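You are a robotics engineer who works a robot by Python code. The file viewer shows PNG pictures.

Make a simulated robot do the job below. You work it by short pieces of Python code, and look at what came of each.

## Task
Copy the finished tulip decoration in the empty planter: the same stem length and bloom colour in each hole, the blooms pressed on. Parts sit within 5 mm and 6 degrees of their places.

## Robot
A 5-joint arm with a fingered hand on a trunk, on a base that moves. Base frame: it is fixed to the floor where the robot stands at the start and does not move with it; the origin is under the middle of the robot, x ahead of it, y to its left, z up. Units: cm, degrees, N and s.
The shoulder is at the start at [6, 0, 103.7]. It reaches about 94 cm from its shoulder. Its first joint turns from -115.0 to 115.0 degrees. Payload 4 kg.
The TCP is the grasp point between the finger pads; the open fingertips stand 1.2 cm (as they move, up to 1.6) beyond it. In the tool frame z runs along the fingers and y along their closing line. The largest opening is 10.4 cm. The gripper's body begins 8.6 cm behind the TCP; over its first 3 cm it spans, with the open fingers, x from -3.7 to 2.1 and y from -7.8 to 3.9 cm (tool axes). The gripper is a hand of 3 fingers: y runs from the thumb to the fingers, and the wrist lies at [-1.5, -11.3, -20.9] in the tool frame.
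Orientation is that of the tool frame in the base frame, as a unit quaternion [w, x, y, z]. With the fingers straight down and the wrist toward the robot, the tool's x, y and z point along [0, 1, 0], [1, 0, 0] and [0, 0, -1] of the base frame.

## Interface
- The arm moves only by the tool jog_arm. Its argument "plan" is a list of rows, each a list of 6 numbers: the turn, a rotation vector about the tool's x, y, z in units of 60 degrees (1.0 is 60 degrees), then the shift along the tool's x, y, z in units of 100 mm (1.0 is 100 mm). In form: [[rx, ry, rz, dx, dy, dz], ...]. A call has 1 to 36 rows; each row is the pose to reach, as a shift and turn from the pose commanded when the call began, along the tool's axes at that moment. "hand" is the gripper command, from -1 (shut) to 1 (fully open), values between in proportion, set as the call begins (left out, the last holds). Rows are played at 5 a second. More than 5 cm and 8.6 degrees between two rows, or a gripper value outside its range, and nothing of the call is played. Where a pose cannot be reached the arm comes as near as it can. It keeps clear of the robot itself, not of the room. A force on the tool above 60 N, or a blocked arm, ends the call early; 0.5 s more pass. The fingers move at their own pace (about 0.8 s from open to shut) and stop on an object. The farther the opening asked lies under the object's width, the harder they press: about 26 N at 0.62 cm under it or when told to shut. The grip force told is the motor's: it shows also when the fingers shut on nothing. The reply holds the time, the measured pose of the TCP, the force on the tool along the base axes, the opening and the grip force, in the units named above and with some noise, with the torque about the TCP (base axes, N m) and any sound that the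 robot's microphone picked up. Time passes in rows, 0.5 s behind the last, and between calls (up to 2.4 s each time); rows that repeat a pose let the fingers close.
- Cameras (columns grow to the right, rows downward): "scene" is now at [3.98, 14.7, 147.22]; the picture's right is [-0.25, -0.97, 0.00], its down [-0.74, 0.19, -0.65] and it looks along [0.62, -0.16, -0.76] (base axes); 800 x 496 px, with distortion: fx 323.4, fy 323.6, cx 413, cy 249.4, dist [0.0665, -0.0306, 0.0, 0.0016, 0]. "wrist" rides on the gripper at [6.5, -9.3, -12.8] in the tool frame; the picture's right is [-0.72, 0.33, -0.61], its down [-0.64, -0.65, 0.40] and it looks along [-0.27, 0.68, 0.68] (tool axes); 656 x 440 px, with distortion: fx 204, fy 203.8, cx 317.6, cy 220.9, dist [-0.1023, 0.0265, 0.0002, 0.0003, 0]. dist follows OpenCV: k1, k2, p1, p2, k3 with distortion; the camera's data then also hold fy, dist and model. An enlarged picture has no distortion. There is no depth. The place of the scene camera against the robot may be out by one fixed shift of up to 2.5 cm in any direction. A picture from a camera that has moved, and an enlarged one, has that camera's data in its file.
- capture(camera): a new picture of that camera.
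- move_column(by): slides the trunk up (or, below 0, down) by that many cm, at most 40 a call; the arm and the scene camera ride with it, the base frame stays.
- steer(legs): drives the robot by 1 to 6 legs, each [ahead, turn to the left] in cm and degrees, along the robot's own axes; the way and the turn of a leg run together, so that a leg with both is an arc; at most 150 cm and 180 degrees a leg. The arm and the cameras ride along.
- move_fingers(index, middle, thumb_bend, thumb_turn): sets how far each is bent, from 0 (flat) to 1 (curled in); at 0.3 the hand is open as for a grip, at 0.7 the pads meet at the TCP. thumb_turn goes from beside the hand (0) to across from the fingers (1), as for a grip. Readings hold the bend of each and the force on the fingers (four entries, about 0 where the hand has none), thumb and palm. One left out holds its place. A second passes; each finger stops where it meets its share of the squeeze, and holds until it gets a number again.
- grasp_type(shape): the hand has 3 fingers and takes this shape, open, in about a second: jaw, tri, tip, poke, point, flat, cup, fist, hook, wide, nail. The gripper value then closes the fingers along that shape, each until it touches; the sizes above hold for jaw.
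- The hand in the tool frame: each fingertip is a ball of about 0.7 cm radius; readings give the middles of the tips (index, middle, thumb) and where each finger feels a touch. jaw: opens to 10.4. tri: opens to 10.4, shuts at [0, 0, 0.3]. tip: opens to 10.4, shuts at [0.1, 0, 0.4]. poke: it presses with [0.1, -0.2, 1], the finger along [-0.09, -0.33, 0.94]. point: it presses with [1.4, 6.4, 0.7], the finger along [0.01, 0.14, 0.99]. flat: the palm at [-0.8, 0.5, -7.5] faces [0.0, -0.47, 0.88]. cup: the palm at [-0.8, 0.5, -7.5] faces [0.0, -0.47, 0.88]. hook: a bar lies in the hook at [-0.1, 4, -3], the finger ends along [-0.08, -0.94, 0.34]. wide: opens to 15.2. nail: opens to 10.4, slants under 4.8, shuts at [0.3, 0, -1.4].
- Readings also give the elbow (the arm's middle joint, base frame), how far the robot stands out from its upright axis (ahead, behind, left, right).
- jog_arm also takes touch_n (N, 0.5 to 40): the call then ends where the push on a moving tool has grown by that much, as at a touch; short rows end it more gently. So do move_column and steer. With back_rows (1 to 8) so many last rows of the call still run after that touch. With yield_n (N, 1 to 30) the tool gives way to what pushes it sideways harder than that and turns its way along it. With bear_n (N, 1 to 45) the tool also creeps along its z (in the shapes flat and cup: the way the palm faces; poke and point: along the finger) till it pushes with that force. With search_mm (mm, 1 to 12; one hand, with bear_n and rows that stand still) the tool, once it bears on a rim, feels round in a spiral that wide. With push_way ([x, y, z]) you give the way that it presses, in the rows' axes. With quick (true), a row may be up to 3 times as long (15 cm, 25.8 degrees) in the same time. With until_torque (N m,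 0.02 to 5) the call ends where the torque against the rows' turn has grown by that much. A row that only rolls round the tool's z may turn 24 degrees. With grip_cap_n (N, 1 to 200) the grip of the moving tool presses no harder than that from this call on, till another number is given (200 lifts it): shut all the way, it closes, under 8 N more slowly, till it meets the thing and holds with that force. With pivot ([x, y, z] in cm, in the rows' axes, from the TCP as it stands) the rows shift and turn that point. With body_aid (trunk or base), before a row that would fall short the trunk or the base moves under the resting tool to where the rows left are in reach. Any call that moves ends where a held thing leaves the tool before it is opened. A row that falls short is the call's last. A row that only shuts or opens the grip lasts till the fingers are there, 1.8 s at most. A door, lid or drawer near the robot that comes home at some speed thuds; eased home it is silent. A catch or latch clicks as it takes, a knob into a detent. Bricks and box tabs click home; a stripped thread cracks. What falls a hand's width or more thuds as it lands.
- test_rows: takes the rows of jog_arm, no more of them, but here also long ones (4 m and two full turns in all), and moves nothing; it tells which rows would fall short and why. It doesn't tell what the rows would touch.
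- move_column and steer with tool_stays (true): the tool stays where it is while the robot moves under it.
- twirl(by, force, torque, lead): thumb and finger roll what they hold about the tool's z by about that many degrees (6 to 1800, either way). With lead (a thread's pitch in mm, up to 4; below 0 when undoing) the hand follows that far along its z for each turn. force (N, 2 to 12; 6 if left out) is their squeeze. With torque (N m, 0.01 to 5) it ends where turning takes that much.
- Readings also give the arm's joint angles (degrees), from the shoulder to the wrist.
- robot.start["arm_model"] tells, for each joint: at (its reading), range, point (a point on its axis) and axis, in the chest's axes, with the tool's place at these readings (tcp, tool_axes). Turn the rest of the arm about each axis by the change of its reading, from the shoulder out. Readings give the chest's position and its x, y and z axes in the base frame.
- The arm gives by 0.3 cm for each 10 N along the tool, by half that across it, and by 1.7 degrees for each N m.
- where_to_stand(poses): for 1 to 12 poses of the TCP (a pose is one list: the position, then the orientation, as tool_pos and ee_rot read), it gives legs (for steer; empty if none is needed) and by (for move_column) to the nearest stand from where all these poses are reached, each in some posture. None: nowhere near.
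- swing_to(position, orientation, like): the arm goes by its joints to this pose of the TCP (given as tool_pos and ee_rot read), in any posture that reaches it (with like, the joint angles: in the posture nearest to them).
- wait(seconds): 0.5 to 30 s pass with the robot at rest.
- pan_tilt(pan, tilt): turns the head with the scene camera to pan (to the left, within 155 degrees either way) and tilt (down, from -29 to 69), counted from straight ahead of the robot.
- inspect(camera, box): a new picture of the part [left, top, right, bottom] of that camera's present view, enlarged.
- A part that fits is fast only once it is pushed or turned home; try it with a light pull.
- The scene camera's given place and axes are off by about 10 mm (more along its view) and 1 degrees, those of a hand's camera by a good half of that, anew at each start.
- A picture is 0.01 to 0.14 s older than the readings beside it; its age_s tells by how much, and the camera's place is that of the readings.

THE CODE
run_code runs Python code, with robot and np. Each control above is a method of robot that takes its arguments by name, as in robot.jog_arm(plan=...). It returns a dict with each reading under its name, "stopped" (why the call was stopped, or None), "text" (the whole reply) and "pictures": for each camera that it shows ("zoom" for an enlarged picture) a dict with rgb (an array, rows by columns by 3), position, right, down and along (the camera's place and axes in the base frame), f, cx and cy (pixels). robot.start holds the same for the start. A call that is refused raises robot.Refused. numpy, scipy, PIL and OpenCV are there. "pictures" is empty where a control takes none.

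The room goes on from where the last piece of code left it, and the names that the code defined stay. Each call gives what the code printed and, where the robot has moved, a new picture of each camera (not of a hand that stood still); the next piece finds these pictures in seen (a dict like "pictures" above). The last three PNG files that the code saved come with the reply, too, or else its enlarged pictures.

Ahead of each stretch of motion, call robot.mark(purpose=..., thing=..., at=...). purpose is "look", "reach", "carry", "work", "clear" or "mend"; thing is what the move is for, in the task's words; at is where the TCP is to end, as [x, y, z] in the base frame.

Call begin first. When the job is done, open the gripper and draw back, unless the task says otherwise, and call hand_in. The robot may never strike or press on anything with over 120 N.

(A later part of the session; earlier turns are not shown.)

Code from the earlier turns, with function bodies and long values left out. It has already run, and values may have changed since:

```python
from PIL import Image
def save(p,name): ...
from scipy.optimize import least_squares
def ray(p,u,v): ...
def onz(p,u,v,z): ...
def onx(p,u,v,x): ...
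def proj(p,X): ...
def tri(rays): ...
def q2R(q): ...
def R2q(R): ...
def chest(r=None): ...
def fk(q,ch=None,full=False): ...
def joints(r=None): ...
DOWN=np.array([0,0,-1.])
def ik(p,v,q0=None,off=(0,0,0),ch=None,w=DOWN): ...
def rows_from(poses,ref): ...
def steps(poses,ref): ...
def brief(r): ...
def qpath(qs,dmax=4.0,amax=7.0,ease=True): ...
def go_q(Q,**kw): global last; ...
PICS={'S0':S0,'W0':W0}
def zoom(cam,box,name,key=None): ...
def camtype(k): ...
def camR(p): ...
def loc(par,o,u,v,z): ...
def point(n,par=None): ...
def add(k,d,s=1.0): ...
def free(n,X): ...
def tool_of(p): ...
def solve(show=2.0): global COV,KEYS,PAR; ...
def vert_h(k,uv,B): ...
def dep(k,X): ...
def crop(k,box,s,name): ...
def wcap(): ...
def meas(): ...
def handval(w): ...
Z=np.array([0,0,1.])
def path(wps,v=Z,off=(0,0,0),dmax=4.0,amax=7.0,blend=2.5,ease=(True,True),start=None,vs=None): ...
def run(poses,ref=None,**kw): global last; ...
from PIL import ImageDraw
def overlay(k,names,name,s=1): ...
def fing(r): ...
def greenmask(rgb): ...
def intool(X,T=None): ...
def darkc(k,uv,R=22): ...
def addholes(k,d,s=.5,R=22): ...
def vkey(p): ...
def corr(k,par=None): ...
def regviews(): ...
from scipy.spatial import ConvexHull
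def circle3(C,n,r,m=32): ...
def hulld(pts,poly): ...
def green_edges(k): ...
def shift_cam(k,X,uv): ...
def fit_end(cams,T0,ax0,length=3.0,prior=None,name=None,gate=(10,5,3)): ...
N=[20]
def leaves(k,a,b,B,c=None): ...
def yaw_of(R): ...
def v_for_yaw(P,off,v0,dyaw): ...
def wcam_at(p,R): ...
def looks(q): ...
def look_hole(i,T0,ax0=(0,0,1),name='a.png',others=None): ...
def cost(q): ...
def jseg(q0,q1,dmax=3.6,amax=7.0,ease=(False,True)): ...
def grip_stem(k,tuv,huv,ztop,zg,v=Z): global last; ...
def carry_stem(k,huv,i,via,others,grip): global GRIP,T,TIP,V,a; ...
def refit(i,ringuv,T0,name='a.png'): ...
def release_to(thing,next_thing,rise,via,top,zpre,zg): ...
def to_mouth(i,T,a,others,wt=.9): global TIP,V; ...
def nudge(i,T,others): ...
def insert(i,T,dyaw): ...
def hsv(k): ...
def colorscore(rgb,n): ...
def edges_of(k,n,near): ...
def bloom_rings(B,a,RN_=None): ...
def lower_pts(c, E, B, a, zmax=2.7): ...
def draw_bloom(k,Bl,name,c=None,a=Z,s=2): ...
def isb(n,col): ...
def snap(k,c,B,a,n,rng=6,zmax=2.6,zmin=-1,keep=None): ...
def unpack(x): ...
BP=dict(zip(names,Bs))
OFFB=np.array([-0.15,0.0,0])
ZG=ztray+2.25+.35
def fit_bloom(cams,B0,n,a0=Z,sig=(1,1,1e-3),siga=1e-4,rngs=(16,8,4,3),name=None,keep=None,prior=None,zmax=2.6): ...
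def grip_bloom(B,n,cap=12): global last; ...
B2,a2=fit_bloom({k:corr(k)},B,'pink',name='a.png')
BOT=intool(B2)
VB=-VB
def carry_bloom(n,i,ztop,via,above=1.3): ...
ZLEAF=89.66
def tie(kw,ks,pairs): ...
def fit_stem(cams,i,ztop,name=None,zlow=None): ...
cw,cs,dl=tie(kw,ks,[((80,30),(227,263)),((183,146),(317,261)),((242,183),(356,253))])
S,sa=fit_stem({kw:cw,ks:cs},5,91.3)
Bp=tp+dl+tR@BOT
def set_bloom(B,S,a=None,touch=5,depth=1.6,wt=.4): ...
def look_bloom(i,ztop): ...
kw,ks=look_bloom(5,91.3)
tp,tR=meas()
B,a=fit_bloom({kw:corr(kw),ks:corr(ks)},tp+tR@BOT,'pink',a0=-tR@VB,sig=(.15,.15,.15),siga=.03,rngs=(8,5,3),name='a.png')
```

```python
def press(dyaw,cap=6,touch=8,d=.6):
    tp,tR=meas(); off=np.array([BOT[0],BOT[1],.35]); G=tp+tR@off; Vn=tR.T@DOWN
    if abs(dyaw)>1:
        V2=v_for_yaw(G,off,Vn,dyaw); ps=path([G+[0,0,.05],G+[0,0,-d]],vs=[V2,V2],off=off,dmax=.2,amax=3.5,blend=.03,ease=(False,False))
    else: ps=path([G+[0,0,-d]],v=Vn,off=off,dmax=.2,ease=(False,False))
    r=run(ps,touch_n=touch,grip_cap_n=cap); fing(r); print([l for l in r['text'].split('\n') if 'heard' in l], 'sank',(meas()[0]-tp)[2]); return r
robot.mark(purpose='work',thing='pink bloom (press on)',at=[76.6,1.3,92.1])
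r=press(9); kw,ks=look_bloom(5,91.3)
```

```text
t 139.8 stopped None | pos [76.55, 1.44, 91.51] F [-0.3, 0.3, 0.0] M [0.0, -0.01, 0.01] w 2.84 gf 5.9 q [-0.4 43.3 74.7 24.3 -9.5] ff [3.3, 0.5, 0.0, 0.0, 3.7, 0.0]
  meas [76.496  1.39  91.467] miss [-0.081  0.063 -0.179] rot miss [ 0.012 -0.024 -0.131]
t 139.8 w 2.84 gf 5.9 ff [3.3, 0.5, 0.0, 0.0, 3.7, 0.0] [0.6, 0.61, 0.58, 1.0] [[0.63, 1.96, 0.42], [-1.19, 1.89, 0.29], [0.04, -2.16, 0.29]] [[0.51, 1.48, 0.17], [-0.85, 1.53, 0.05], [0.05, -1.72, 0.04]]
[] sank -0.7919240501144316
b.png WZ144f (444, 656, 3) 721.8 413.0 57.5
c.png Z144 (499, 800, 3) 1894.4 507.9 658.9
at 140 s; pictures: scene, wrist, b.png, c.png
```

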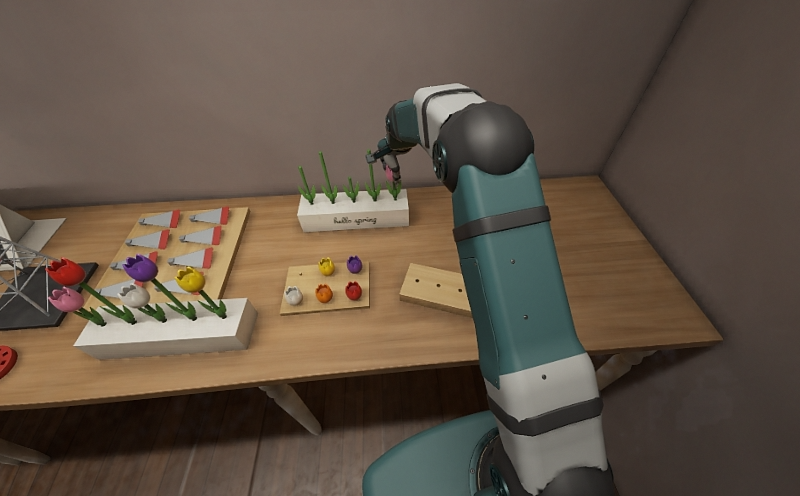

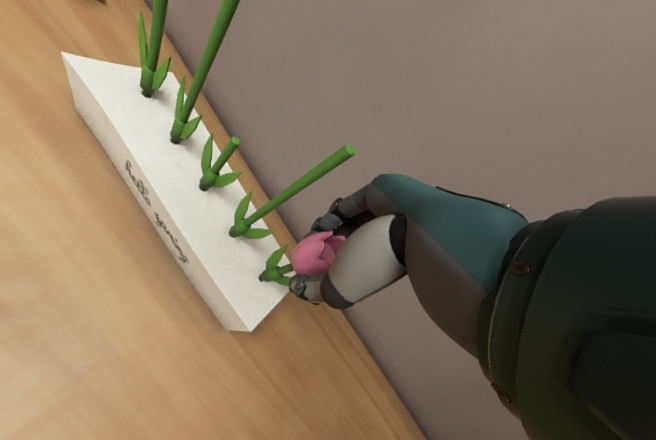

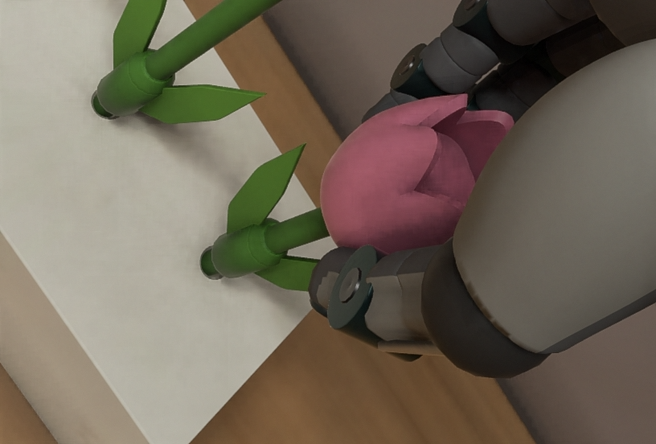

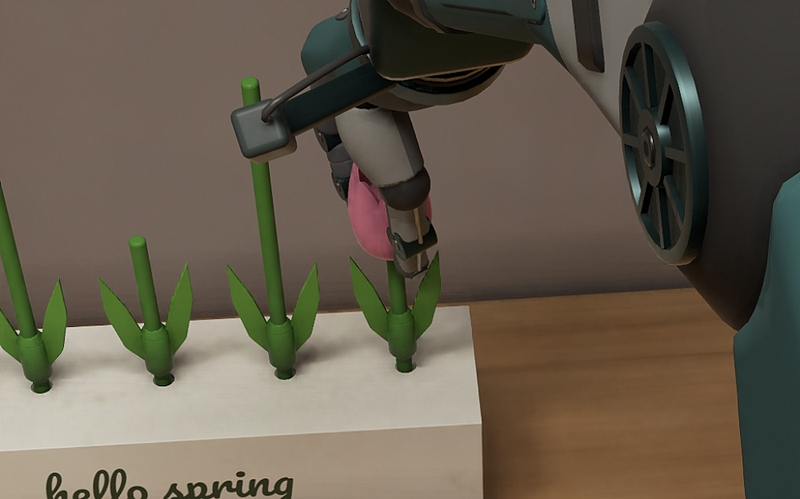

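```python
leaves(ks,(350,256),(439,250),point('E.h5'))
def to_bloom(prev,n,rise,via):
    tp,tR=meas(); Vn=tR.T@DOWN; G=tp+tR@OFFB
    robot.mark(purpose='clear',thing=prev+' bloom',at=[float(x) for x in tp+[0,0,rise]])
    ps=path([G+[0,0,rise]],v=Vn,off=OFFB,dmax=2.2,ease=(True,False))
    r=run([(tp,tR)]*2+ps,hand=handval(5.8))
    b=BP[n]; robot.mark(purpose='reach',thing=n+' bloom',at=[float(b[0]),float(b[1]),float(ZG)])
    ps=path(via+[[b[0],b[1],87.5],[b[0],b[1],ZG+1.2]],off=OFFB,dmax=3.8,blend=[3]*len(via)+[3.5],ease=(False,True)); print(path.Q.min(0),path.Q.max(0))
    r=run(ps,grip_cap_n=12); fing(r)
    N[0]+=1; k='WZ%df'%N[0]; zoom('wrist',[235,195,385,325],'b.png',k); return k
k=to_bloom('pink','white',5.8,[[67,3.5,97.5]])
B,a=fit_bloom({k:corr(k)},BP['white'],'white',name='a.png'); print(B-BP['white'],intool(B))
zoom('scene',[280,135,423,230],'c.png','Z146')
```

```text
leaves z 89.84 off 0.19 span 4.21 yaw -8.8
t 142.4 stopped None | pos [76.31, 1.23, 97.45] F [-0.3, -0.6, 0.2] M [0.0, -0.03, -0.01] w 5.7 gf 0.0 q [-0.3 39.7 71.1 31.5 -9.6] ff [0.0, 0.0, 0.1, 0.0, 0.1, 0.0]
  meas [76.514  1.153 97.539] miss [ 0.018 -0.237  0.271] rot miss [-0.052 -0.087 -0.258]
[-32.475  21.797  80.991  -3.783  -6.16 ] [ -0.879  34.902 111.967  27.945  -0.017]
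t 145.8 stopped None | pos [52.09, 31.58, 80.88] F [1.3, -0.2, -0.2] M [0.0, -0.01, 0.02] w 5.7 gf 0.0 q [-32.9  34.2 113.1  -4.6   0.2] ff [0.0, 0.1, 0.0, 0.0, 0.0, 0.0]
  meas [52.104 31.609 80.921] miss [-0.535  0.126  0.019] rot miss [ 0.184 -0.162  0.222]
t 145.8 w 5.7 gf 0.0 ff [0.0, 0.1, 0.0, 0.0, 0.0, 0.0] [0.48, 0.48, 0.49, 1.0] [[0.64, 3.58, 0.37], [-1.11, 3.62, 0.41], [-0.02, -3.65, 0.33]] None
b.png WZ145f (444, 656, 3) 670.1 354.8 86.5
fit n [18] med 0.16
[0.164 0.093 0.   ] [-0.561  0.554  3.821]
c.png Z146 (499, 800, 3) 1713.2 722.7 600.8
at 146 s; pictures: scene, wrist, b.png, a.png, c.png
```

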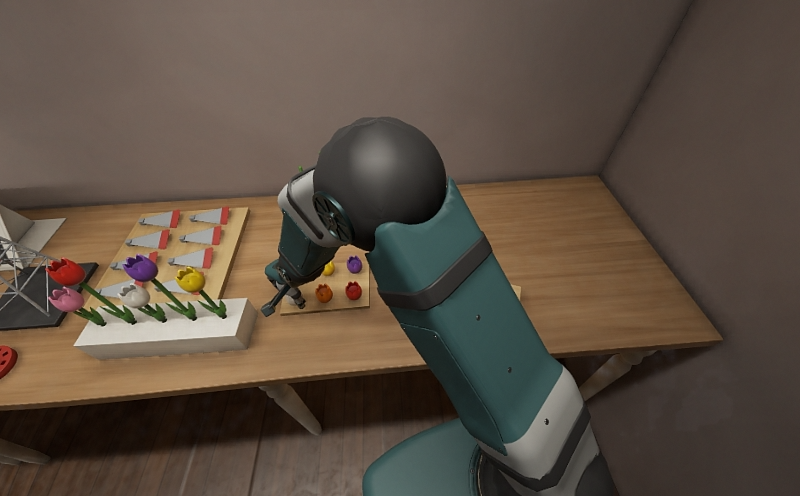

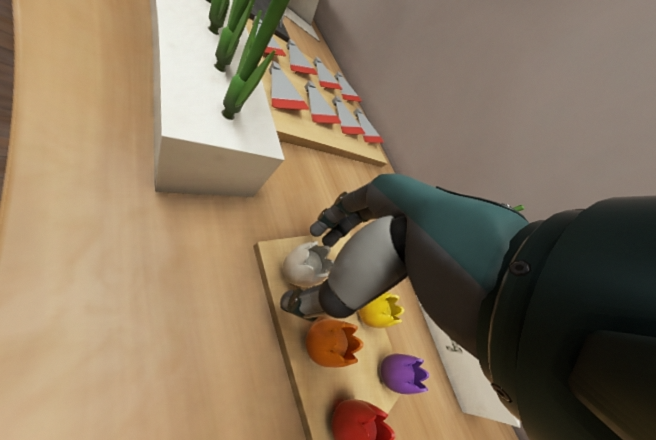

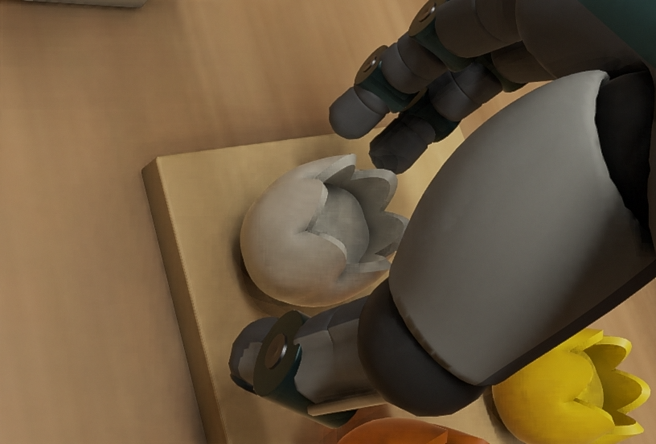

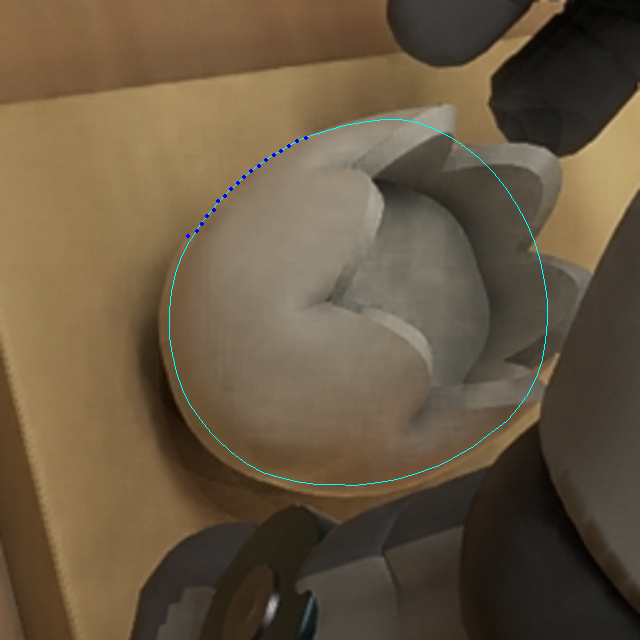

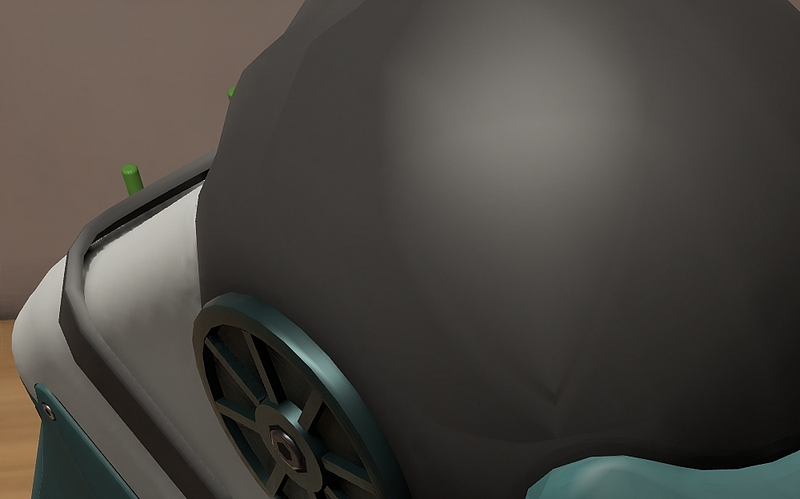

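```python
_isb=isb
def isb(n,col):
    if n=='white':
        R,G,B=col.T; return (R>=G)&(R<1.7*G)&(B>.3*R)&(R+G+B>190)
    if n=='pink':
        R,G,B=col.T; return (R>1.5*G)&(B>.5*G)&(R>85)
    return _isb(n,col)
def fit_bloom(cams,B0,n,a0=Z,sig=(1,1,1e-3),siga=1e-4,rngs=(16,8,4,3),name=None,keep=None,prior=None,zmax=2.6):
    a0=np.array(a0,float)/np.linalg.norm(a0); x=np.r_[B0,a0[:2]/a0[2]]; x0=x.copy()
    def geo(x): a=np.r_[x[3:5],1.]; return x[:3],a/np.linalg.norm(a)
    for rg in rngs:
        B,a=geo(x); ED={k:snap(k,c,B,a,n,rg,zmax=zmax,keep=(keep or {}).get(k)) for k,c in cams.items()}; fs=max(.8,rg/5)
        def rob(e): return np.sign(e)*fs*np.sqrt(np.log1p((e/fs)**2))
        def f(x):
            B,a=geo(x); pts=np.vstack(bloom_rings(B,a))
            return np.r_[np.concatenate([rob(hulld(E,proj(cams[k],pts)))*np.sqrt(20/max(20,len(E))) for k,E in ED.items() if len(E)>3]),(x[:3]-x0[:3])/np.array(sig),(x[3:]-x0[3:])/siga,prior(B,a) if prior else []]
        s=least_squares(f,x,x_scale=[1,1,min(1,sig[2]*10),min(.1,siga*10),min(.1,siga*10)]); x=s.x
    B,a=geo(x); print('fit n',[len(E) for E in ED.values()],'med',np.median(np.abs(s.fun)).round(2))
    if name:
        ims=[]
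        for k,c in cams.items():
            pl=proj(c,np.vstack(bloom_rings(B,a))); u=pl.mean(0); Rr=int(np.ptp(pl,axis=0).max()*.85); b=np.array([int(u[0]-Rr),int(u[1]-Rr)]); sc=640/(2*Rr)
            im=Image.fromarray(np.asarray(PICS[k]['rgb']).astype(np.uint8)).crop((b[0],b[1],b[0]+2*Rr,b[1]+2*Rr)).resize((640,640),Image.BICUBIC); d=ImageDraw.Draw(im)
            pl=pl[ConvexHull(pl).vertices]; d.line([tuple((p-b+.5)*sc) for p in np.vstack([pl,pl[:1]])],fill=(0,255,255),width=1)
            for p in ED[k]: q=(p-b+.5)*sc; d.ellipse([q[0]-1.5,q[1]-1.5,q[0]+1.5,q[1]+1.5],fill=(0,0,255))
            ims.append(np.array(im))
        Image.fromarray(np.hstack(ims)).save(name)
    return B,a
B,a=fit_bloom({k:corr(k)},BP['white'],'white',name='c.png'); print(B-BP['white'],intool(B))
assert np.linalg.norm(B-BP['white'])<.4
k=grip_bloom(B,'white')
B2,a2=fit_bloom({k:corr(k)},B,'white',name='a.png'); print(B2-B,intool(B2))
```

```text
fit n [67] med 0.21
[0.008 0.054 0.   ] [-0.509  0.402  3.82 ]
t 147.1 stopped None | pos [52.84, 31.66, 79.8] F [0.0, 0.2, 0.1] M [-0.02, 0.0, -0.01] w 4.57 gf 0.0 q [-32.6  36.3 111.8  -5.4  -0.1] ff [0.0, 0.1, 0.1, 0.0, 0.0, 0.1]
  meas [52.824 31.53  79.859] miss [ 0.177 -0.007  0.158] rot miss [ 0.139 -0.254  0.153]
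t 149.0 stopped None | pos [52.8, 31.65, 79.82] F [-0.9, -0.3, -0.1] M [-0.01, 0.01, 0.01] w 3.12 gf 8.6 q [-32.6  36.3 111.8  -5.4  -0.1] ff [4.5, 2.1, 0.1, 0.0, 7.4, 0.0]
t 149.0 w 3.12 gf 8.6 ff [4.5, 2.1, 0.1, 0.0, 7.4, 0.0] [0.58, 0.58, 0.58, 1.0] [[0.64, 2.36, 0.44], [-1.12, 2.14, 0.28], [0.06, -2.27, 0.27]] [[0.34, 1.95, 0.4], [-0.97, 1.72, 0.41], [0.05, -1.83, 0.28]]
b.png WZ146f (444, 656, 3) 796.8 359.5 63.1
fit n [37] med 0.24
[0.277 0.041 0.   ] [-0.172  0.13   2.776]
at 149 s; pictures: scene, wrist, c.png, b.png, a.png
```

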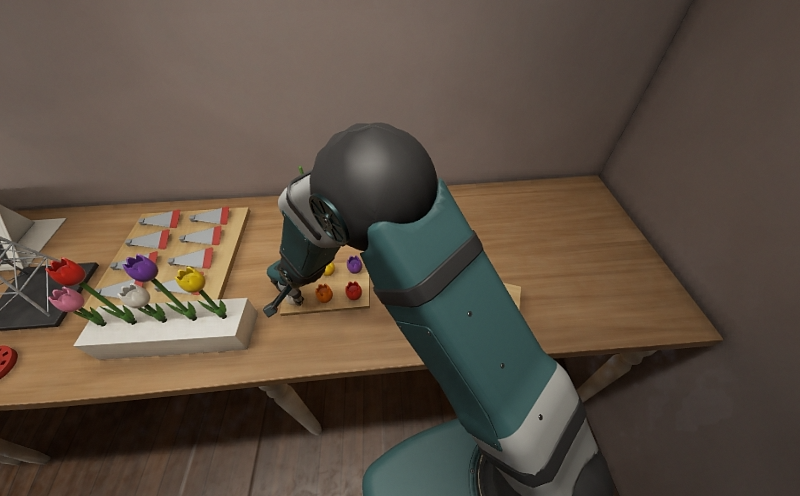

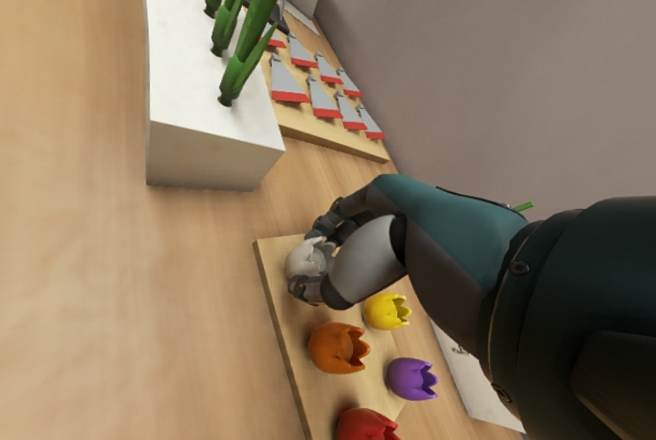

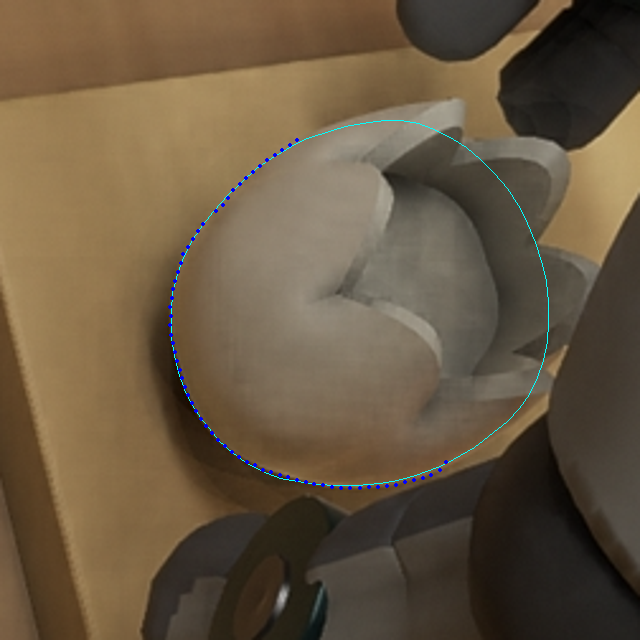

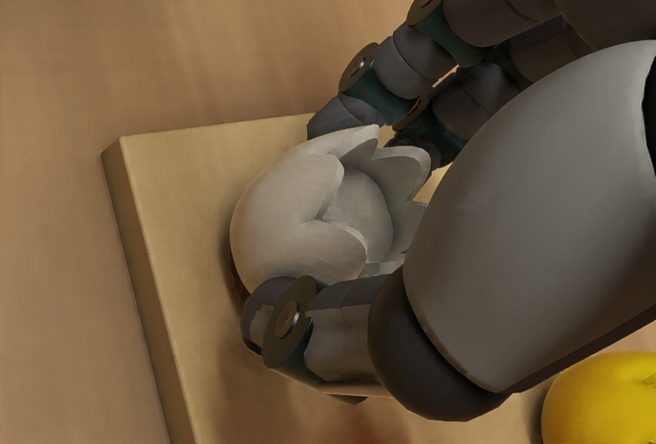

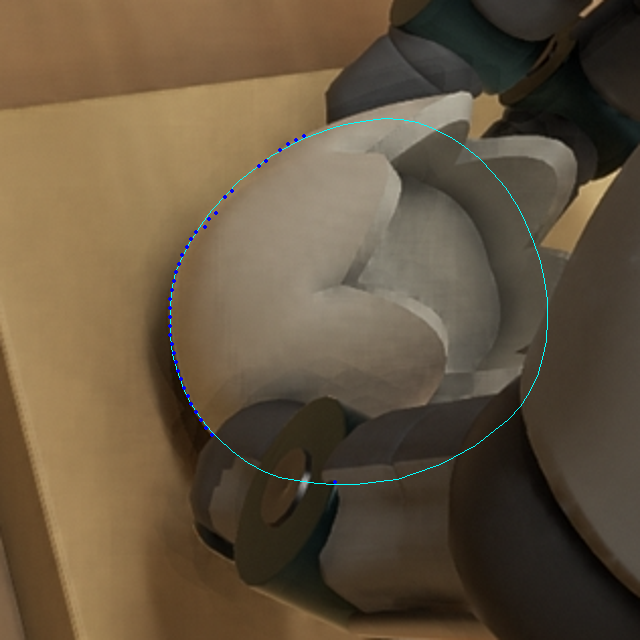

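```python
BOT=intool(B2); VB=-meas()[1].T@a2
kw,ks=carry_bloom('white',3,91.3,[[70,12.6,94.3]]); print(kw,ks)
```

```text
[-32.42   26.279  60.626  -3.6    -0.039] [ -9.027  47.28  111.859  35.563  -0.038]
t 152.2 stopped None | pos [78.63, 12.77, 94.9] F [0.2, -0.4, 0.2] M [-0.01, -0.01, 0.0] w 2.95 gf 11.7 q [-8.9 47.9 60.8 34.4 -0.1] ff [7.0, 4.1, 0.1, 0.0, 10.0, 0.0]
  meas [78.645 12.69  94.93 ] miss [ 0.19  -0.31  -0.445] rot miss [-0.218  0.482 -0.188]
t 152.2 w 2.95 gf 11.7 ff [7.0, 4.1, 0.1, 0.0, 10.0, 0.0] [0.58, 0.59, 0.59, 1.0] [[0.61, 2.19, 0.41], [-1.12, 2.14, 0.28], [0.06, -2.27, 0.27]] [[0.35, 1.74, 0.37], [-0.89, 1.7, 0.42], [-0.02, -1.83, 0.38]]
a.png WZ147f (444, 656, 3) 721.8 413.0 57.5
b.png Z147 (499, 800, 3) 1892.5 762.6 646.5
WZ147f Z147
at 152 s; pictures: scene, wrist, a.png, b.png
```

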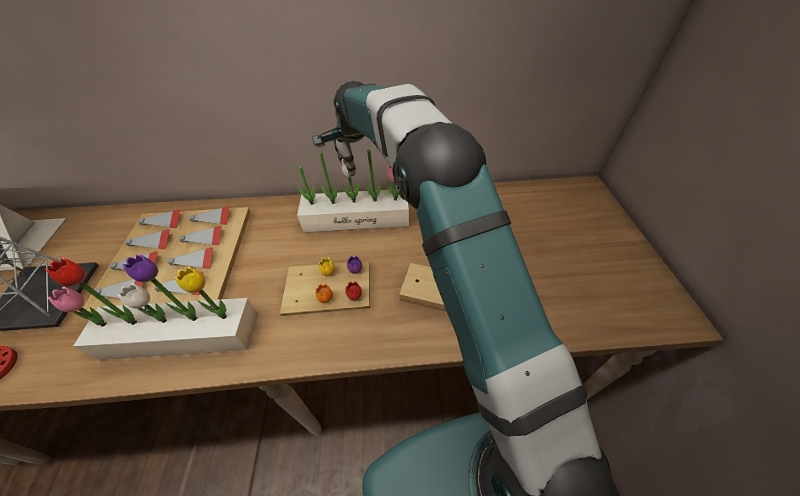

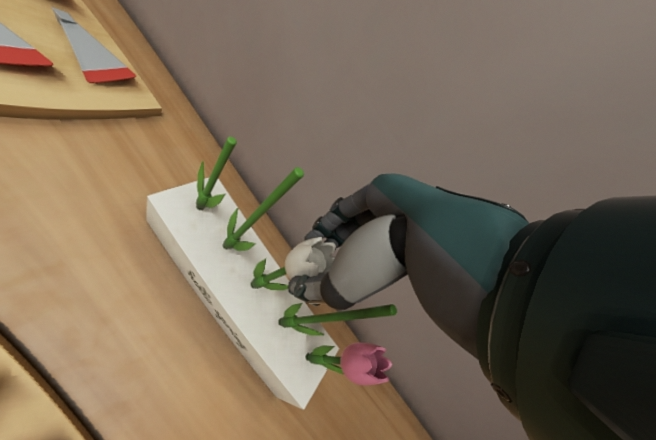

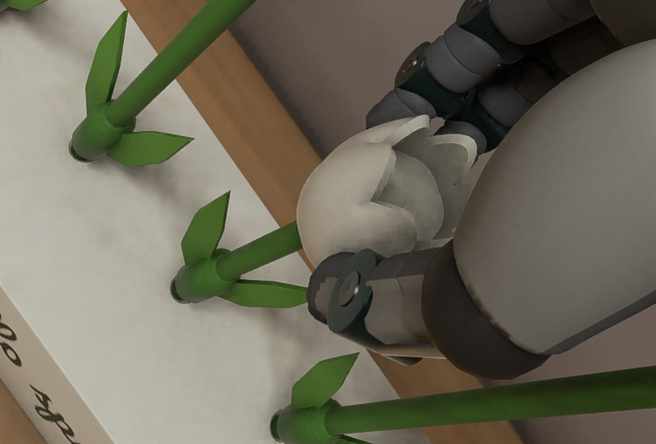

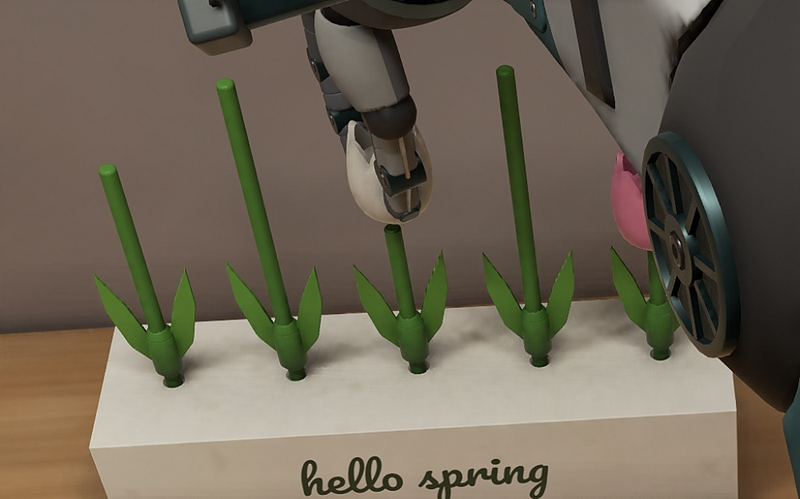

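```python
def measure(kw,ks,pairs,i,ztop,n,keep=None):
    global cw,cs,dl,S,B,a
    cw,cs,dl=tie(kw,ks,pairs)
    fit_stem.lo={kw:.35 if ztop<92 else .25,ks:.1}
    S,sa=fit_stem({kw:cw,ks:cs},i,ztop)
    tp,tR=meas(); Bp=tp+dl+tR@BOT; print('predicted bloom - stem top',Bp-S)
    B,a=fit_bloom({kw:cw,ks:cs},Bp,n,a0=-tR@VB,sig=(.15,.15,.15),siga=.025,rngs=(7,4,3),name='a.png',keep=keep); print('bloom - stem top',B-S,'axis',a,'in tool',tR.T@(B-tp-dl),'top px',proj(cs,S))
measure(kw,ks,[((127,10),(227,263)),((194,137),(315,265)),((230,190),(354,264)),((359,352),(484,252))],3,91.3,'white',keep={ks:lambda p:not(384<p[0]<428 and p[1]>195),kw:lambda p:p[1]<255})
leaves(ks,(354,264),(443,250),point('E.h3'))
```

```text
wrist shift [-0.147 -0.002 -0.041] res [-1.6  1.   1.1 -0.5 -0.1 -0.1  0.4 -0.3]
stem n [179, 280] top-h [-0.238  0.071  8.495] base [-0.208  0.041] bias [-1.655 -1.033]
predicted bloom - stem top [ 0.257 -0.394  0.812]
fit n [36, 49] med 0.33
bloom - stem top [ 0.172 -0.398  0.959] axis [0.002 0.004 1.   ] in tool [-0.164  0.044  2.629] top px [[392.177 232.14 ]]
leaves z 89.68 off 0.02 span 4.18 yaw -0.5
at 152 s; pictures: a.png
```

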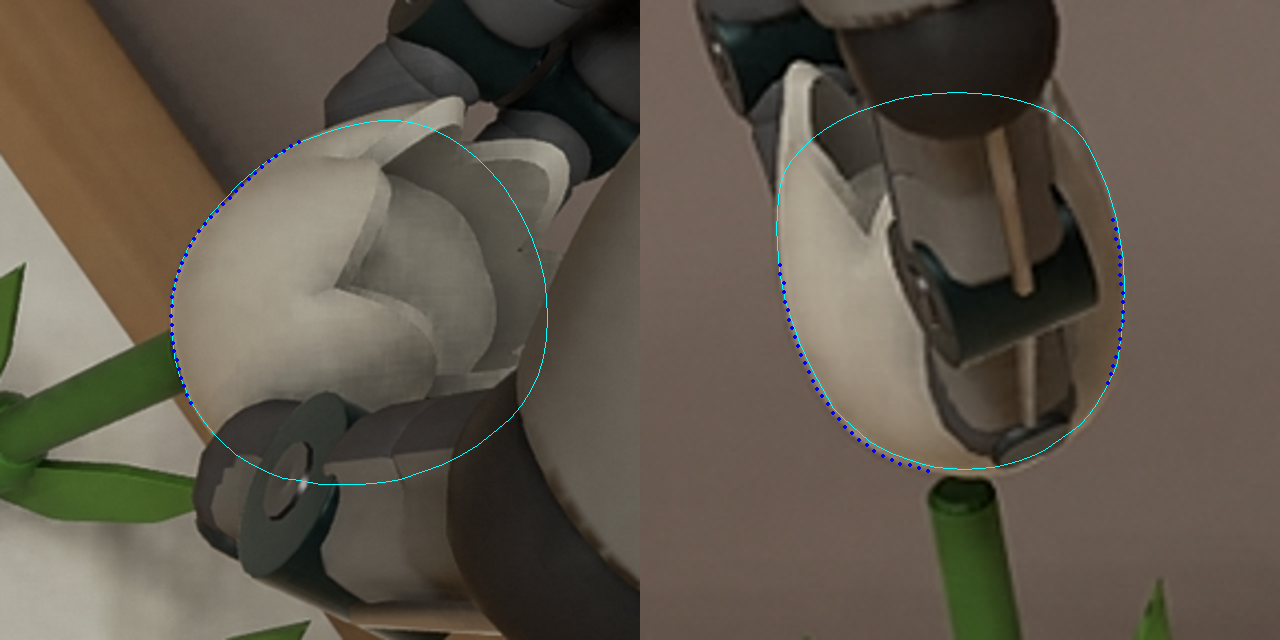

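```python
def top_from(k,i,ztop,uv0):
    """stem top from one head-camera picture, its height known"""
    c=corr(k); h=point('E.h%d'%i); E=green_edges(k); S0=onz(c,*uv0,ztop); x=np.r_[S0[:2],h[:2],-.8]
    def geo(x): S=np.r_[x[:2],ztop]; a=S-np.r_[x[2:4],h[2]]; return S,a/np.linalg.norm(a)
    def poly(x): S,a=geo(x); return proj(c,np.vstack([circle3(S,a,.34),circle3(S-.06*a,a,.4),circle3(S-(S[2]-h[2])*a,a,.4)]))
    for g in (5,3,3):
        S,a=geo(x); u0,u1=proj(c,[S,S-a*(ztop-h[2]-4)]); d=u1-u0; t=(E-u0)@d/(d@d); sel=E[(np.abs(hulld(E,poly(x)))<g)&(t<1)]
        w=np.where(np.linalg.norm(sel-u0,axis=1)<14,1,.35)
        x=least_squares(lambda x:np.r_[(hulld(sel,poly(x))-x[4])*w,(x[2:4]-h[:2])/.05],x,loss='soft_l1').x
    S,a=geo(x); print('stem',i,'top-h',S-h,'px',proj(c,S)[0],'bias %.2f'%x[4]); return S
TOPS={3:top_from('Z142',3,91.3,(137.5,241)),4:top_from('Z147',4,99.3,(505,70)),2:top_from('Z147',2,99.3,(225,84)),1:top_from('Z147',1,95.3,(107,170))}
def measure(kw,ks,pairs,i,n,keep=None):
    global cw,cs,dl,S,B,a
    S=TOPS[i]; h=point('E.h%d'%i); sa=(S-h)/np.linalg.norm(S-h); cs=corr(ks); c0=corr(kw); E=green_edges(kw)
    X=np.array([onz(cs,*s_,89.68) for w_,s_ in pairs]); U=np.array([w_ for w_,s_ in pairs],float)
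    cyl=np.vstack([circle3(S,sa,.4),circle3(h,sa,.4)])
    def cam(d): c=dict(c0); c['position']=c0['position']+d[:3]; return c
    x=np.r_[0,0,0,-1.6]; x[:3]=least_squares(lambda d:np.r_[((proj(cam(d),X)-U)/1.3).ravel(),d/[.2,.2,.12]],np.zeros(3)).x
    for g in (5,3.5):
        u0,u1=proj(cam(x),[S,S-sa*(S[2]-h[2]-3.9)]); d=u1-u0; t=(E-u0)@d/(d@d)
        sel=E[(np.abs(hulld(E,proj(cam(x),cyl))-x[3])<g)&(t<1)&(t>.12)&(np.linalg.norm(E-u0,axis=1)>35)]; sel=sel[::max(1,len(sel)//150)]
        s=least_squares(lambda d:np.r_[((proj(cam(d),X)-U)/1.5).ravel(),(hulld(sel,proj(cam(d),cyl))-d[3])*np.sqrt(20/len(sel)),d[:3]/[.2,.2,.12]],x,loss='soft_l1'); x=s.x
    dl=x[:3]; cw=cam(x); print('wrist shift',dl,'bias %.2f'%x[3],'leaf res',(proj(cw,X)-U).round(1).tolist())
    tp,tR=meas(); Bp=tp+dl+tR@BOT; print('predicted bloom - stem top',Bp-S)
    B,a=fit_bloom({kw:cw,ks:cs},Bp,n,a0=-tR@VB,sig=(.2,.2,.25),siga=.025,rngs=(7,4,3),name='a.png',keep=keep); print('bloom - stem top',B-S,'axis',a,'in tool',tR.T@(B-tp-dl),'top px',proj(cs,S))
measure(kw,ks,[((127,10),(227,263)),((194,137),(315,265)),((230,190),(354,264)),((359,352),(484,252))],3,'white',keep={ks:lambda p:not(384<p[0]<428 and p[1]>195),kw:lambda p:p[1]<255})
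```

```text
stem 3 top-h [0.185 0.047 8.495] px [136.17  238.759] bias -0.76
stem 4 top-h [ 0.205  0.004 16.495] px [504.044  68.072] bias -1.20
stem 2 top-h [ 0.208  0.008 16.495] px [223.715  81.303] bias -0.83
stem 1 top-h [ 0.173  0.038 12.495] px [106.073 167.159] bias -0.80
wrist shift [-0.038  0.074 -0.158] bias -1.42 leaf res [[-1.4, 3.3], [1.9, 2.9], [1.0, 3.7], [2.5, 4.7]]
predicted bloom - stem top [-0.057 -0.294  0.696]
fit n [36, 48] med 0.19
bloom - stem top [-0.101 -0.327  0.742] axis [ 0.013 -0.002  1.   ] in tool [-0.198  0.082  2.73 ] top px [[391.471 226.603]]
at 152 s; pictures: a.png
```

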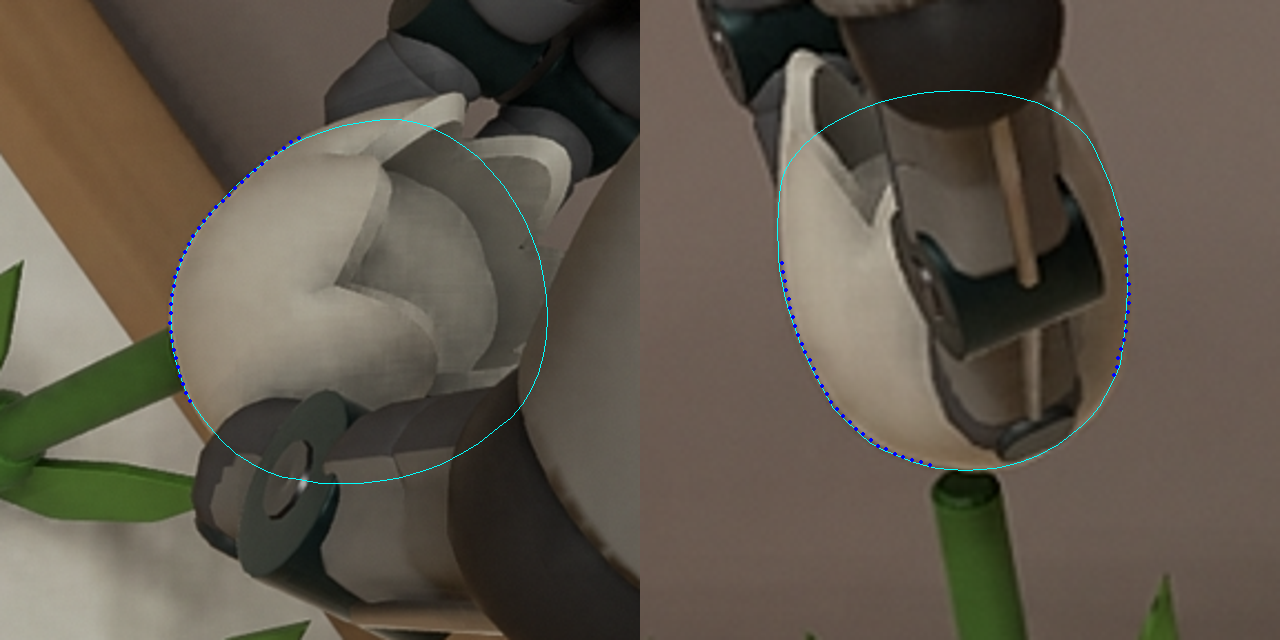

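```python
TOPS={3:top_from('Z142',3,91.44,(137.5,239)),4:top_from('Z147',4,99.44,(505,68)),2:top_from('Z147',2,99.44,(224,82)),1:top_from('Z147',1,95.44,(106,168))}
measure(kw,ks,[((127,10),(227,263)),((194,137),(315,265)),((230,190),(354,264)),((359,352),(484,252))],3,'white',keep={ks:lambda p:not(384<p[0]<428 and p[1]>195),kw:lambda p:p[1]<255})
```

```text
stem 3 top-h [-0.015  0.052  8.635] px [136.192 238.879] bias -0.78
stem 4 top-h [-0.022  0.028 16.635] px [504.054  68.15 ] bias -1.22
stem 2 top-h [-0.025 -0.005 16.635] px [223.734  81.382] bias -0.85
stem 1 top-h [-0.046  0.009 12.635] px [106.103 167.252] bias -0.82
wrist shift [-0.091  0.041 -0.114] bias -1.48 leaf res [[-1.4, 2.2], [1.7, 1.4], [0.6, 2.1], [1.8, 2.6]]
predicted bloom - stem top [ 0.09  -0.332  0.6  ]
fit n [37, 48] med 0.15
bloom - stem top [ 0.031 -0.355  0.681] axis [0.009 0.002 1.   ] in tool [-0.187  0.068  2.694] top px [[391.495 226.723]]
at 152 s; pictures: a.png
```

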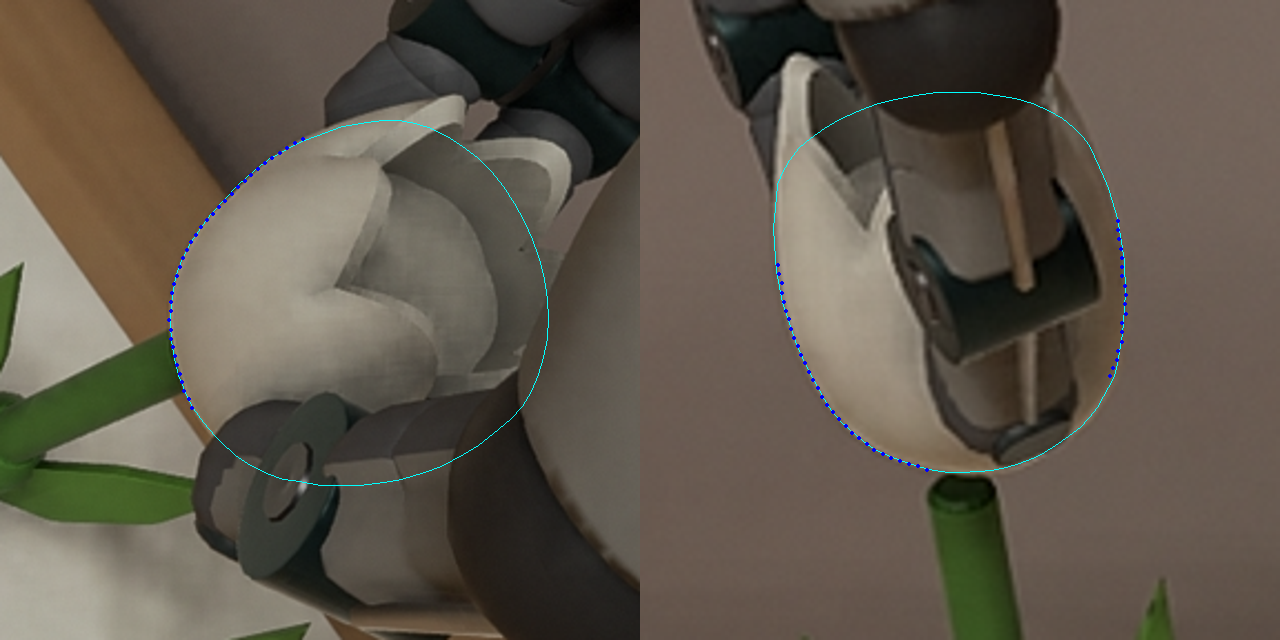

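```python
robot.mark(purpose='work',thing='white bloom (press on)',at=[78.5,13.1,92.5])
r=set_bloom(B,S,a,touch=7,depth=1.85)
def turn(dyaw,cap=6):
    tp,tR=meas(); off=np.array([BOT[0]+.1,BOT[1]-.1,.35]); G=tp+tR@off; Vn=tR.T@DOWN
    V2=v_for_yaw(G,off,Vn,dyaw); ps=path([G],v=V2,off=off,dmax=.3,amax=4,ease=(False,False))
    r=run(ps,grip_cap_n=cap); fing(r); print([l for l in r['text'].split('\n') if 'heard' in l]); return r
if 'snap' in r['text']: r=turn(-9)
kw,ks=look_bloom(3,91.3)
```

```text
t 154.4 stopped None | pos [78.7, 13.37, 92.5] F [-0.4, -0.5, 2.1] M [0.0, -0.01, -0.01] w 2.95 gf 11.9 q [-9.2 49.1 62.5 31.4 -0.2] ff [7.1, 4.2, 0.0, 0.0, 10.3, 0.1]
  meas [78.591 13.207 92.688] miss [-0.012  0.165  0.29 ] rot miss [-0.03  -0.025  0.039]
t 154.4 w 2.95 gf 11.9 ff [7.1, 4.2, 0.0, 0.0, 10.3, 0.1] [0.58, 0.59, 0.59, 1.0] [[0.61, 2.19, 0.41], [-1.12, 2.14, 0.28], [0.06, -2.27, 0.27]] [[0.44, 1.8, 0.44], [-0.79, 1.67, 0.42], [-0.05, -1.76, 0.31]]
bottom - stem top [-0.011  0.164 -1.56 ] []
b.png WZ148f (444, 656, 3) 721.8 413.0 57.5
c.png Z148 (499, 800, 3) 1892.5 762.6 646.5
at 154 s; pictures: scene, wrist, b.png, c.png
```

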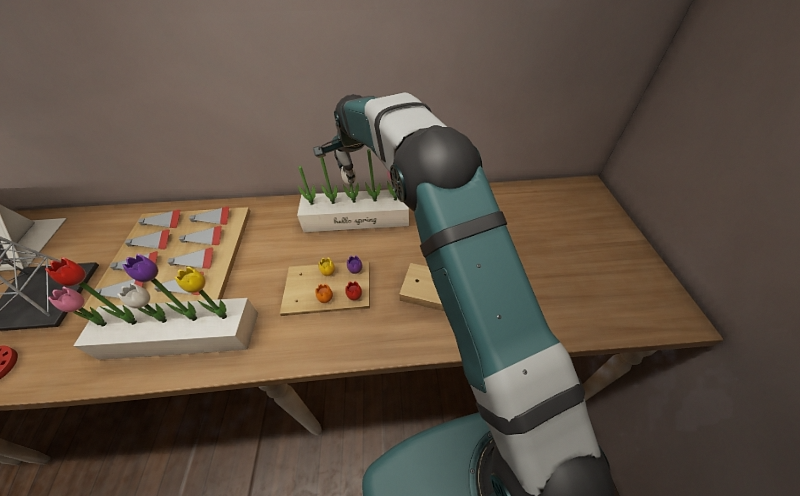

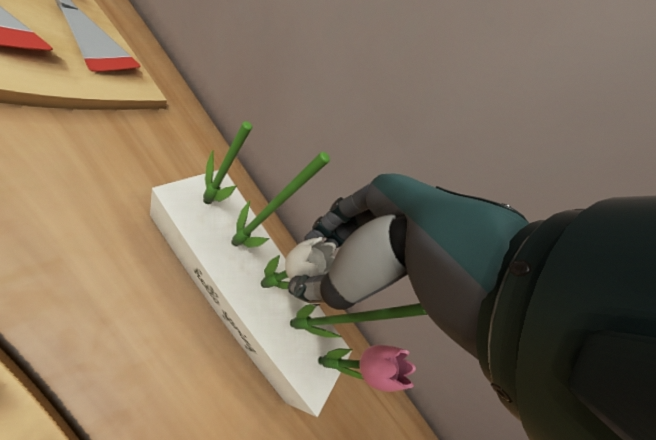

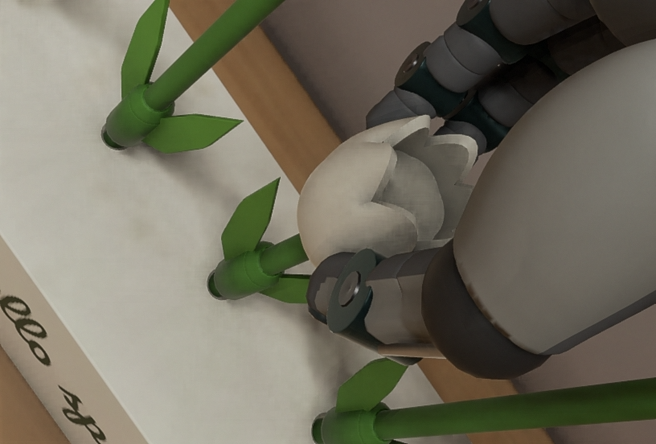

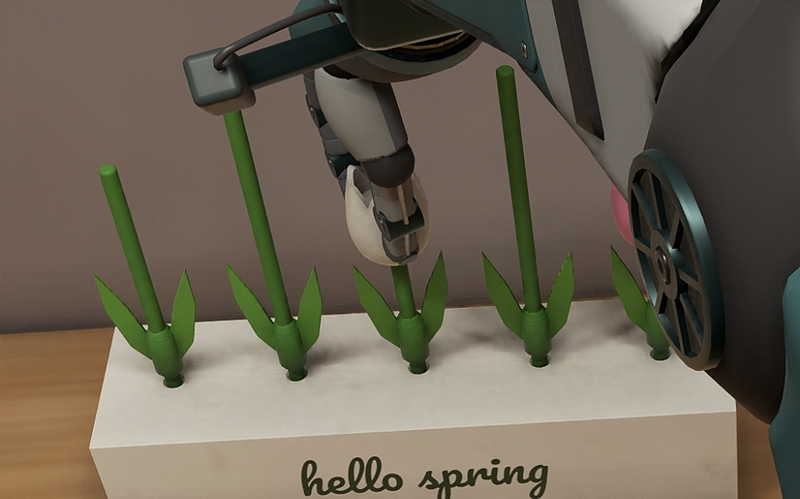

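```python
r=press(0,cap=14,touch=8,d=.35); print(r['text'][:300])
if 'snap' in r['text']: r=turn(-9)
kw,ks=look_bloom(3,91.3)
```

```text
t 155.1 stopped None | pos [78.54, 13.29, 92.5] F [-0.6, 0.0, 5.9] M [0.01, -0.01, -0.02] w 2.99 gf 13.6 q [-9.3 49.2 62.5 31.2 -0.2] ff [9.1, 5.6, 0.0, 0.1, 13.1, 0.0]
  meas [78.569 13.282 92.561] miss [-0.022  0.075  0.223] rot miss [-0.011 -0.066 -0.113]
t 155.1 w 2.99 gf 13.6 ff [9.1, 5.6, 0.0, 0.1, 13.1, 0.0] [0.59, 0.59, 0.59, 1.0] [[0.61, 2.19, 0.41], [-1.06, 2.16, 0.2], [0.06, -2.27, 0.27]] [[0.4, 1.82, 0.32], [-0.94, 1.73, 0.31], [0.0, -1.77, 0.31]]
['heard: snap'] sank -0.12722493572802307
clock: 155.1
tool_pos: [78.54, 13.29, 92.5]
ee_rot: [0.001, 0.648, 0.762, 0.0]
ft_force: [-0.6, 0.0, 5.9]
moment: [0.01, -0.01, -0.02]
grip_width: 2.99
grip_force: 13.6
shape: jaw
bend: [0.59, 0.59, 0.59, 1.0]
finger forces: [9.1, 5.6, 0.0, 0.1, 13.1, 0.0]
fingertips: [[0.61, 2.19, 0.41], [-1.06, 2.
t 155.9 stopped None | pos [78.67, 13.36, 92.34] F [0.7, 0.1, 3.4] M [0.02, 0.01, 0.01] w 3.1 gf 6.3 q [-8.8 48.8 64.  29.8 10.1] ff [4.4, 2.9, 0.0, 0.0, 6.0, 0.0]
  meas [78.644 13.244 92.466] miss [ 0.064 -0.003 -0.101] rot miss [-0.137  0.013  0.219]
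t 155.9 w 3.1 gf 6.3 ff [4.4, 2.9, 0.0, 0.0, 6.0, 0.0] [0.59, 0.59, 0.58, 1.0] [[0.61, 2.19, 0.41], [-1.07, 2.28, 0.36], [-0.04, -2.38, 0.29]] [[0.39, 1.81, 0.29], [-0.79, 1.83, 0.39], [0.0, -1.82, 0.31]]
[]
b.png WZ149f (444, 656, 3) 721.8 413.0 57.5
c.png Z149 (499, 800, 3) 1892.5 762.6 646.5
at 156 s; pictures: scene, wrist, b.png, c.png
```

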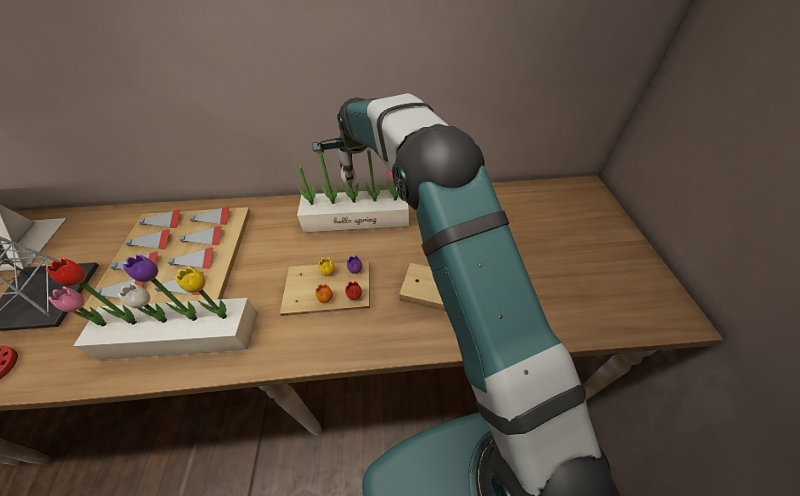

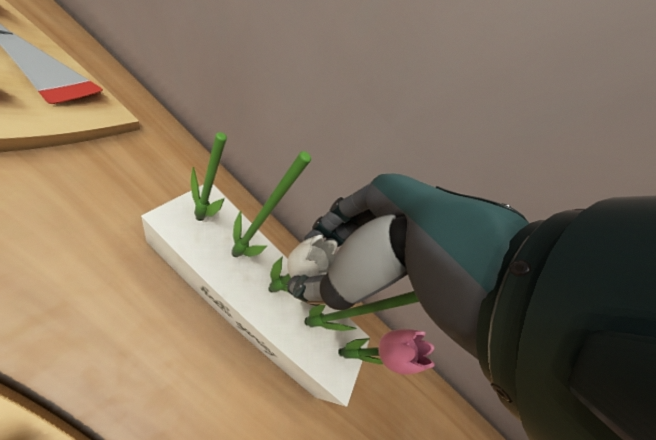

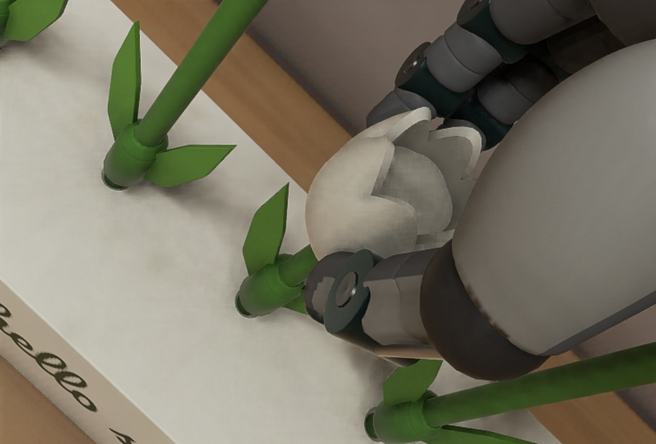

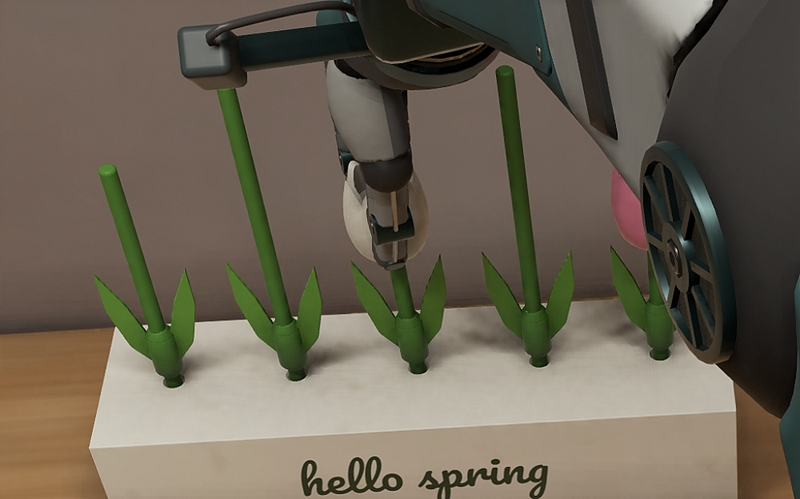

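```python
leaves(ks,(351,261),(441,253),point('E.h3'))
k=to_bloom('white','yellow',5.0,[[68,13,97]])
B,a=fit_bloom({k:corr(k)},BP['yellow'],'yellow',name='a.png'); print(B-BP['yellow'],intool(B))
```

```text
leaves z 89.70 off 0.09 span 4.20 yaw -6.8
t 158.4 stopped None | pos [78.83, 13.34, 97.19] F [0.6, 0.1, 0.0] M [0.03, -0.03, -0.01] w 5.75 gf 0.0 q [-8.7 46.4 60.1 36.  10.1] ff [0.1, 0.0, 0.0, 0.0, 0.1, 0.1]
  meas [78.837 13.157 97.253] miss [ 0.192 -0.088 -0.213] rot miss [-0.056  0.107  0.014]
[-22.046  27.474  71.615  -1.743  -0.004] [ -9.237  39.812 107.878  31.427   6.711]
t 160.8 stopped None | pos [59.15, 23.7, 80.79] F [-0.1, -0.2, 0.2] M [-0.01, 0.02, -0.02] w 5.75 gf 0.0 q [-22.5  36.9 108.   -2.    0.6] ff [0.0, 0.1, 0.1, 0.0, 0.0, 0.1]
  meas [59.209 23.649 80.881] miss [-0.117  0.439 -0.02 ] rot miss [ 0.294  0.134 -0.025]
t 160.8 w 5.75 gf 0.0 ff [0.0, 0.1, 0.1, 0.0, 0.0, 0.1] [0.48, 0.48, 0.48, 1.0] [[0.65, 3.58, 0.41], [-1.09, 3.55, 0.38], [0.05, -3.71, 0.26]] None
b.png WZ150f (444, 656, 3) 670.1 354.8 86.5
fit n [44] med 0.31
[0.159 0.074 0.   ] [-0.613  0.12   3.777]
at 161 s; pictures: scene, wrist, b.png, a.png
```

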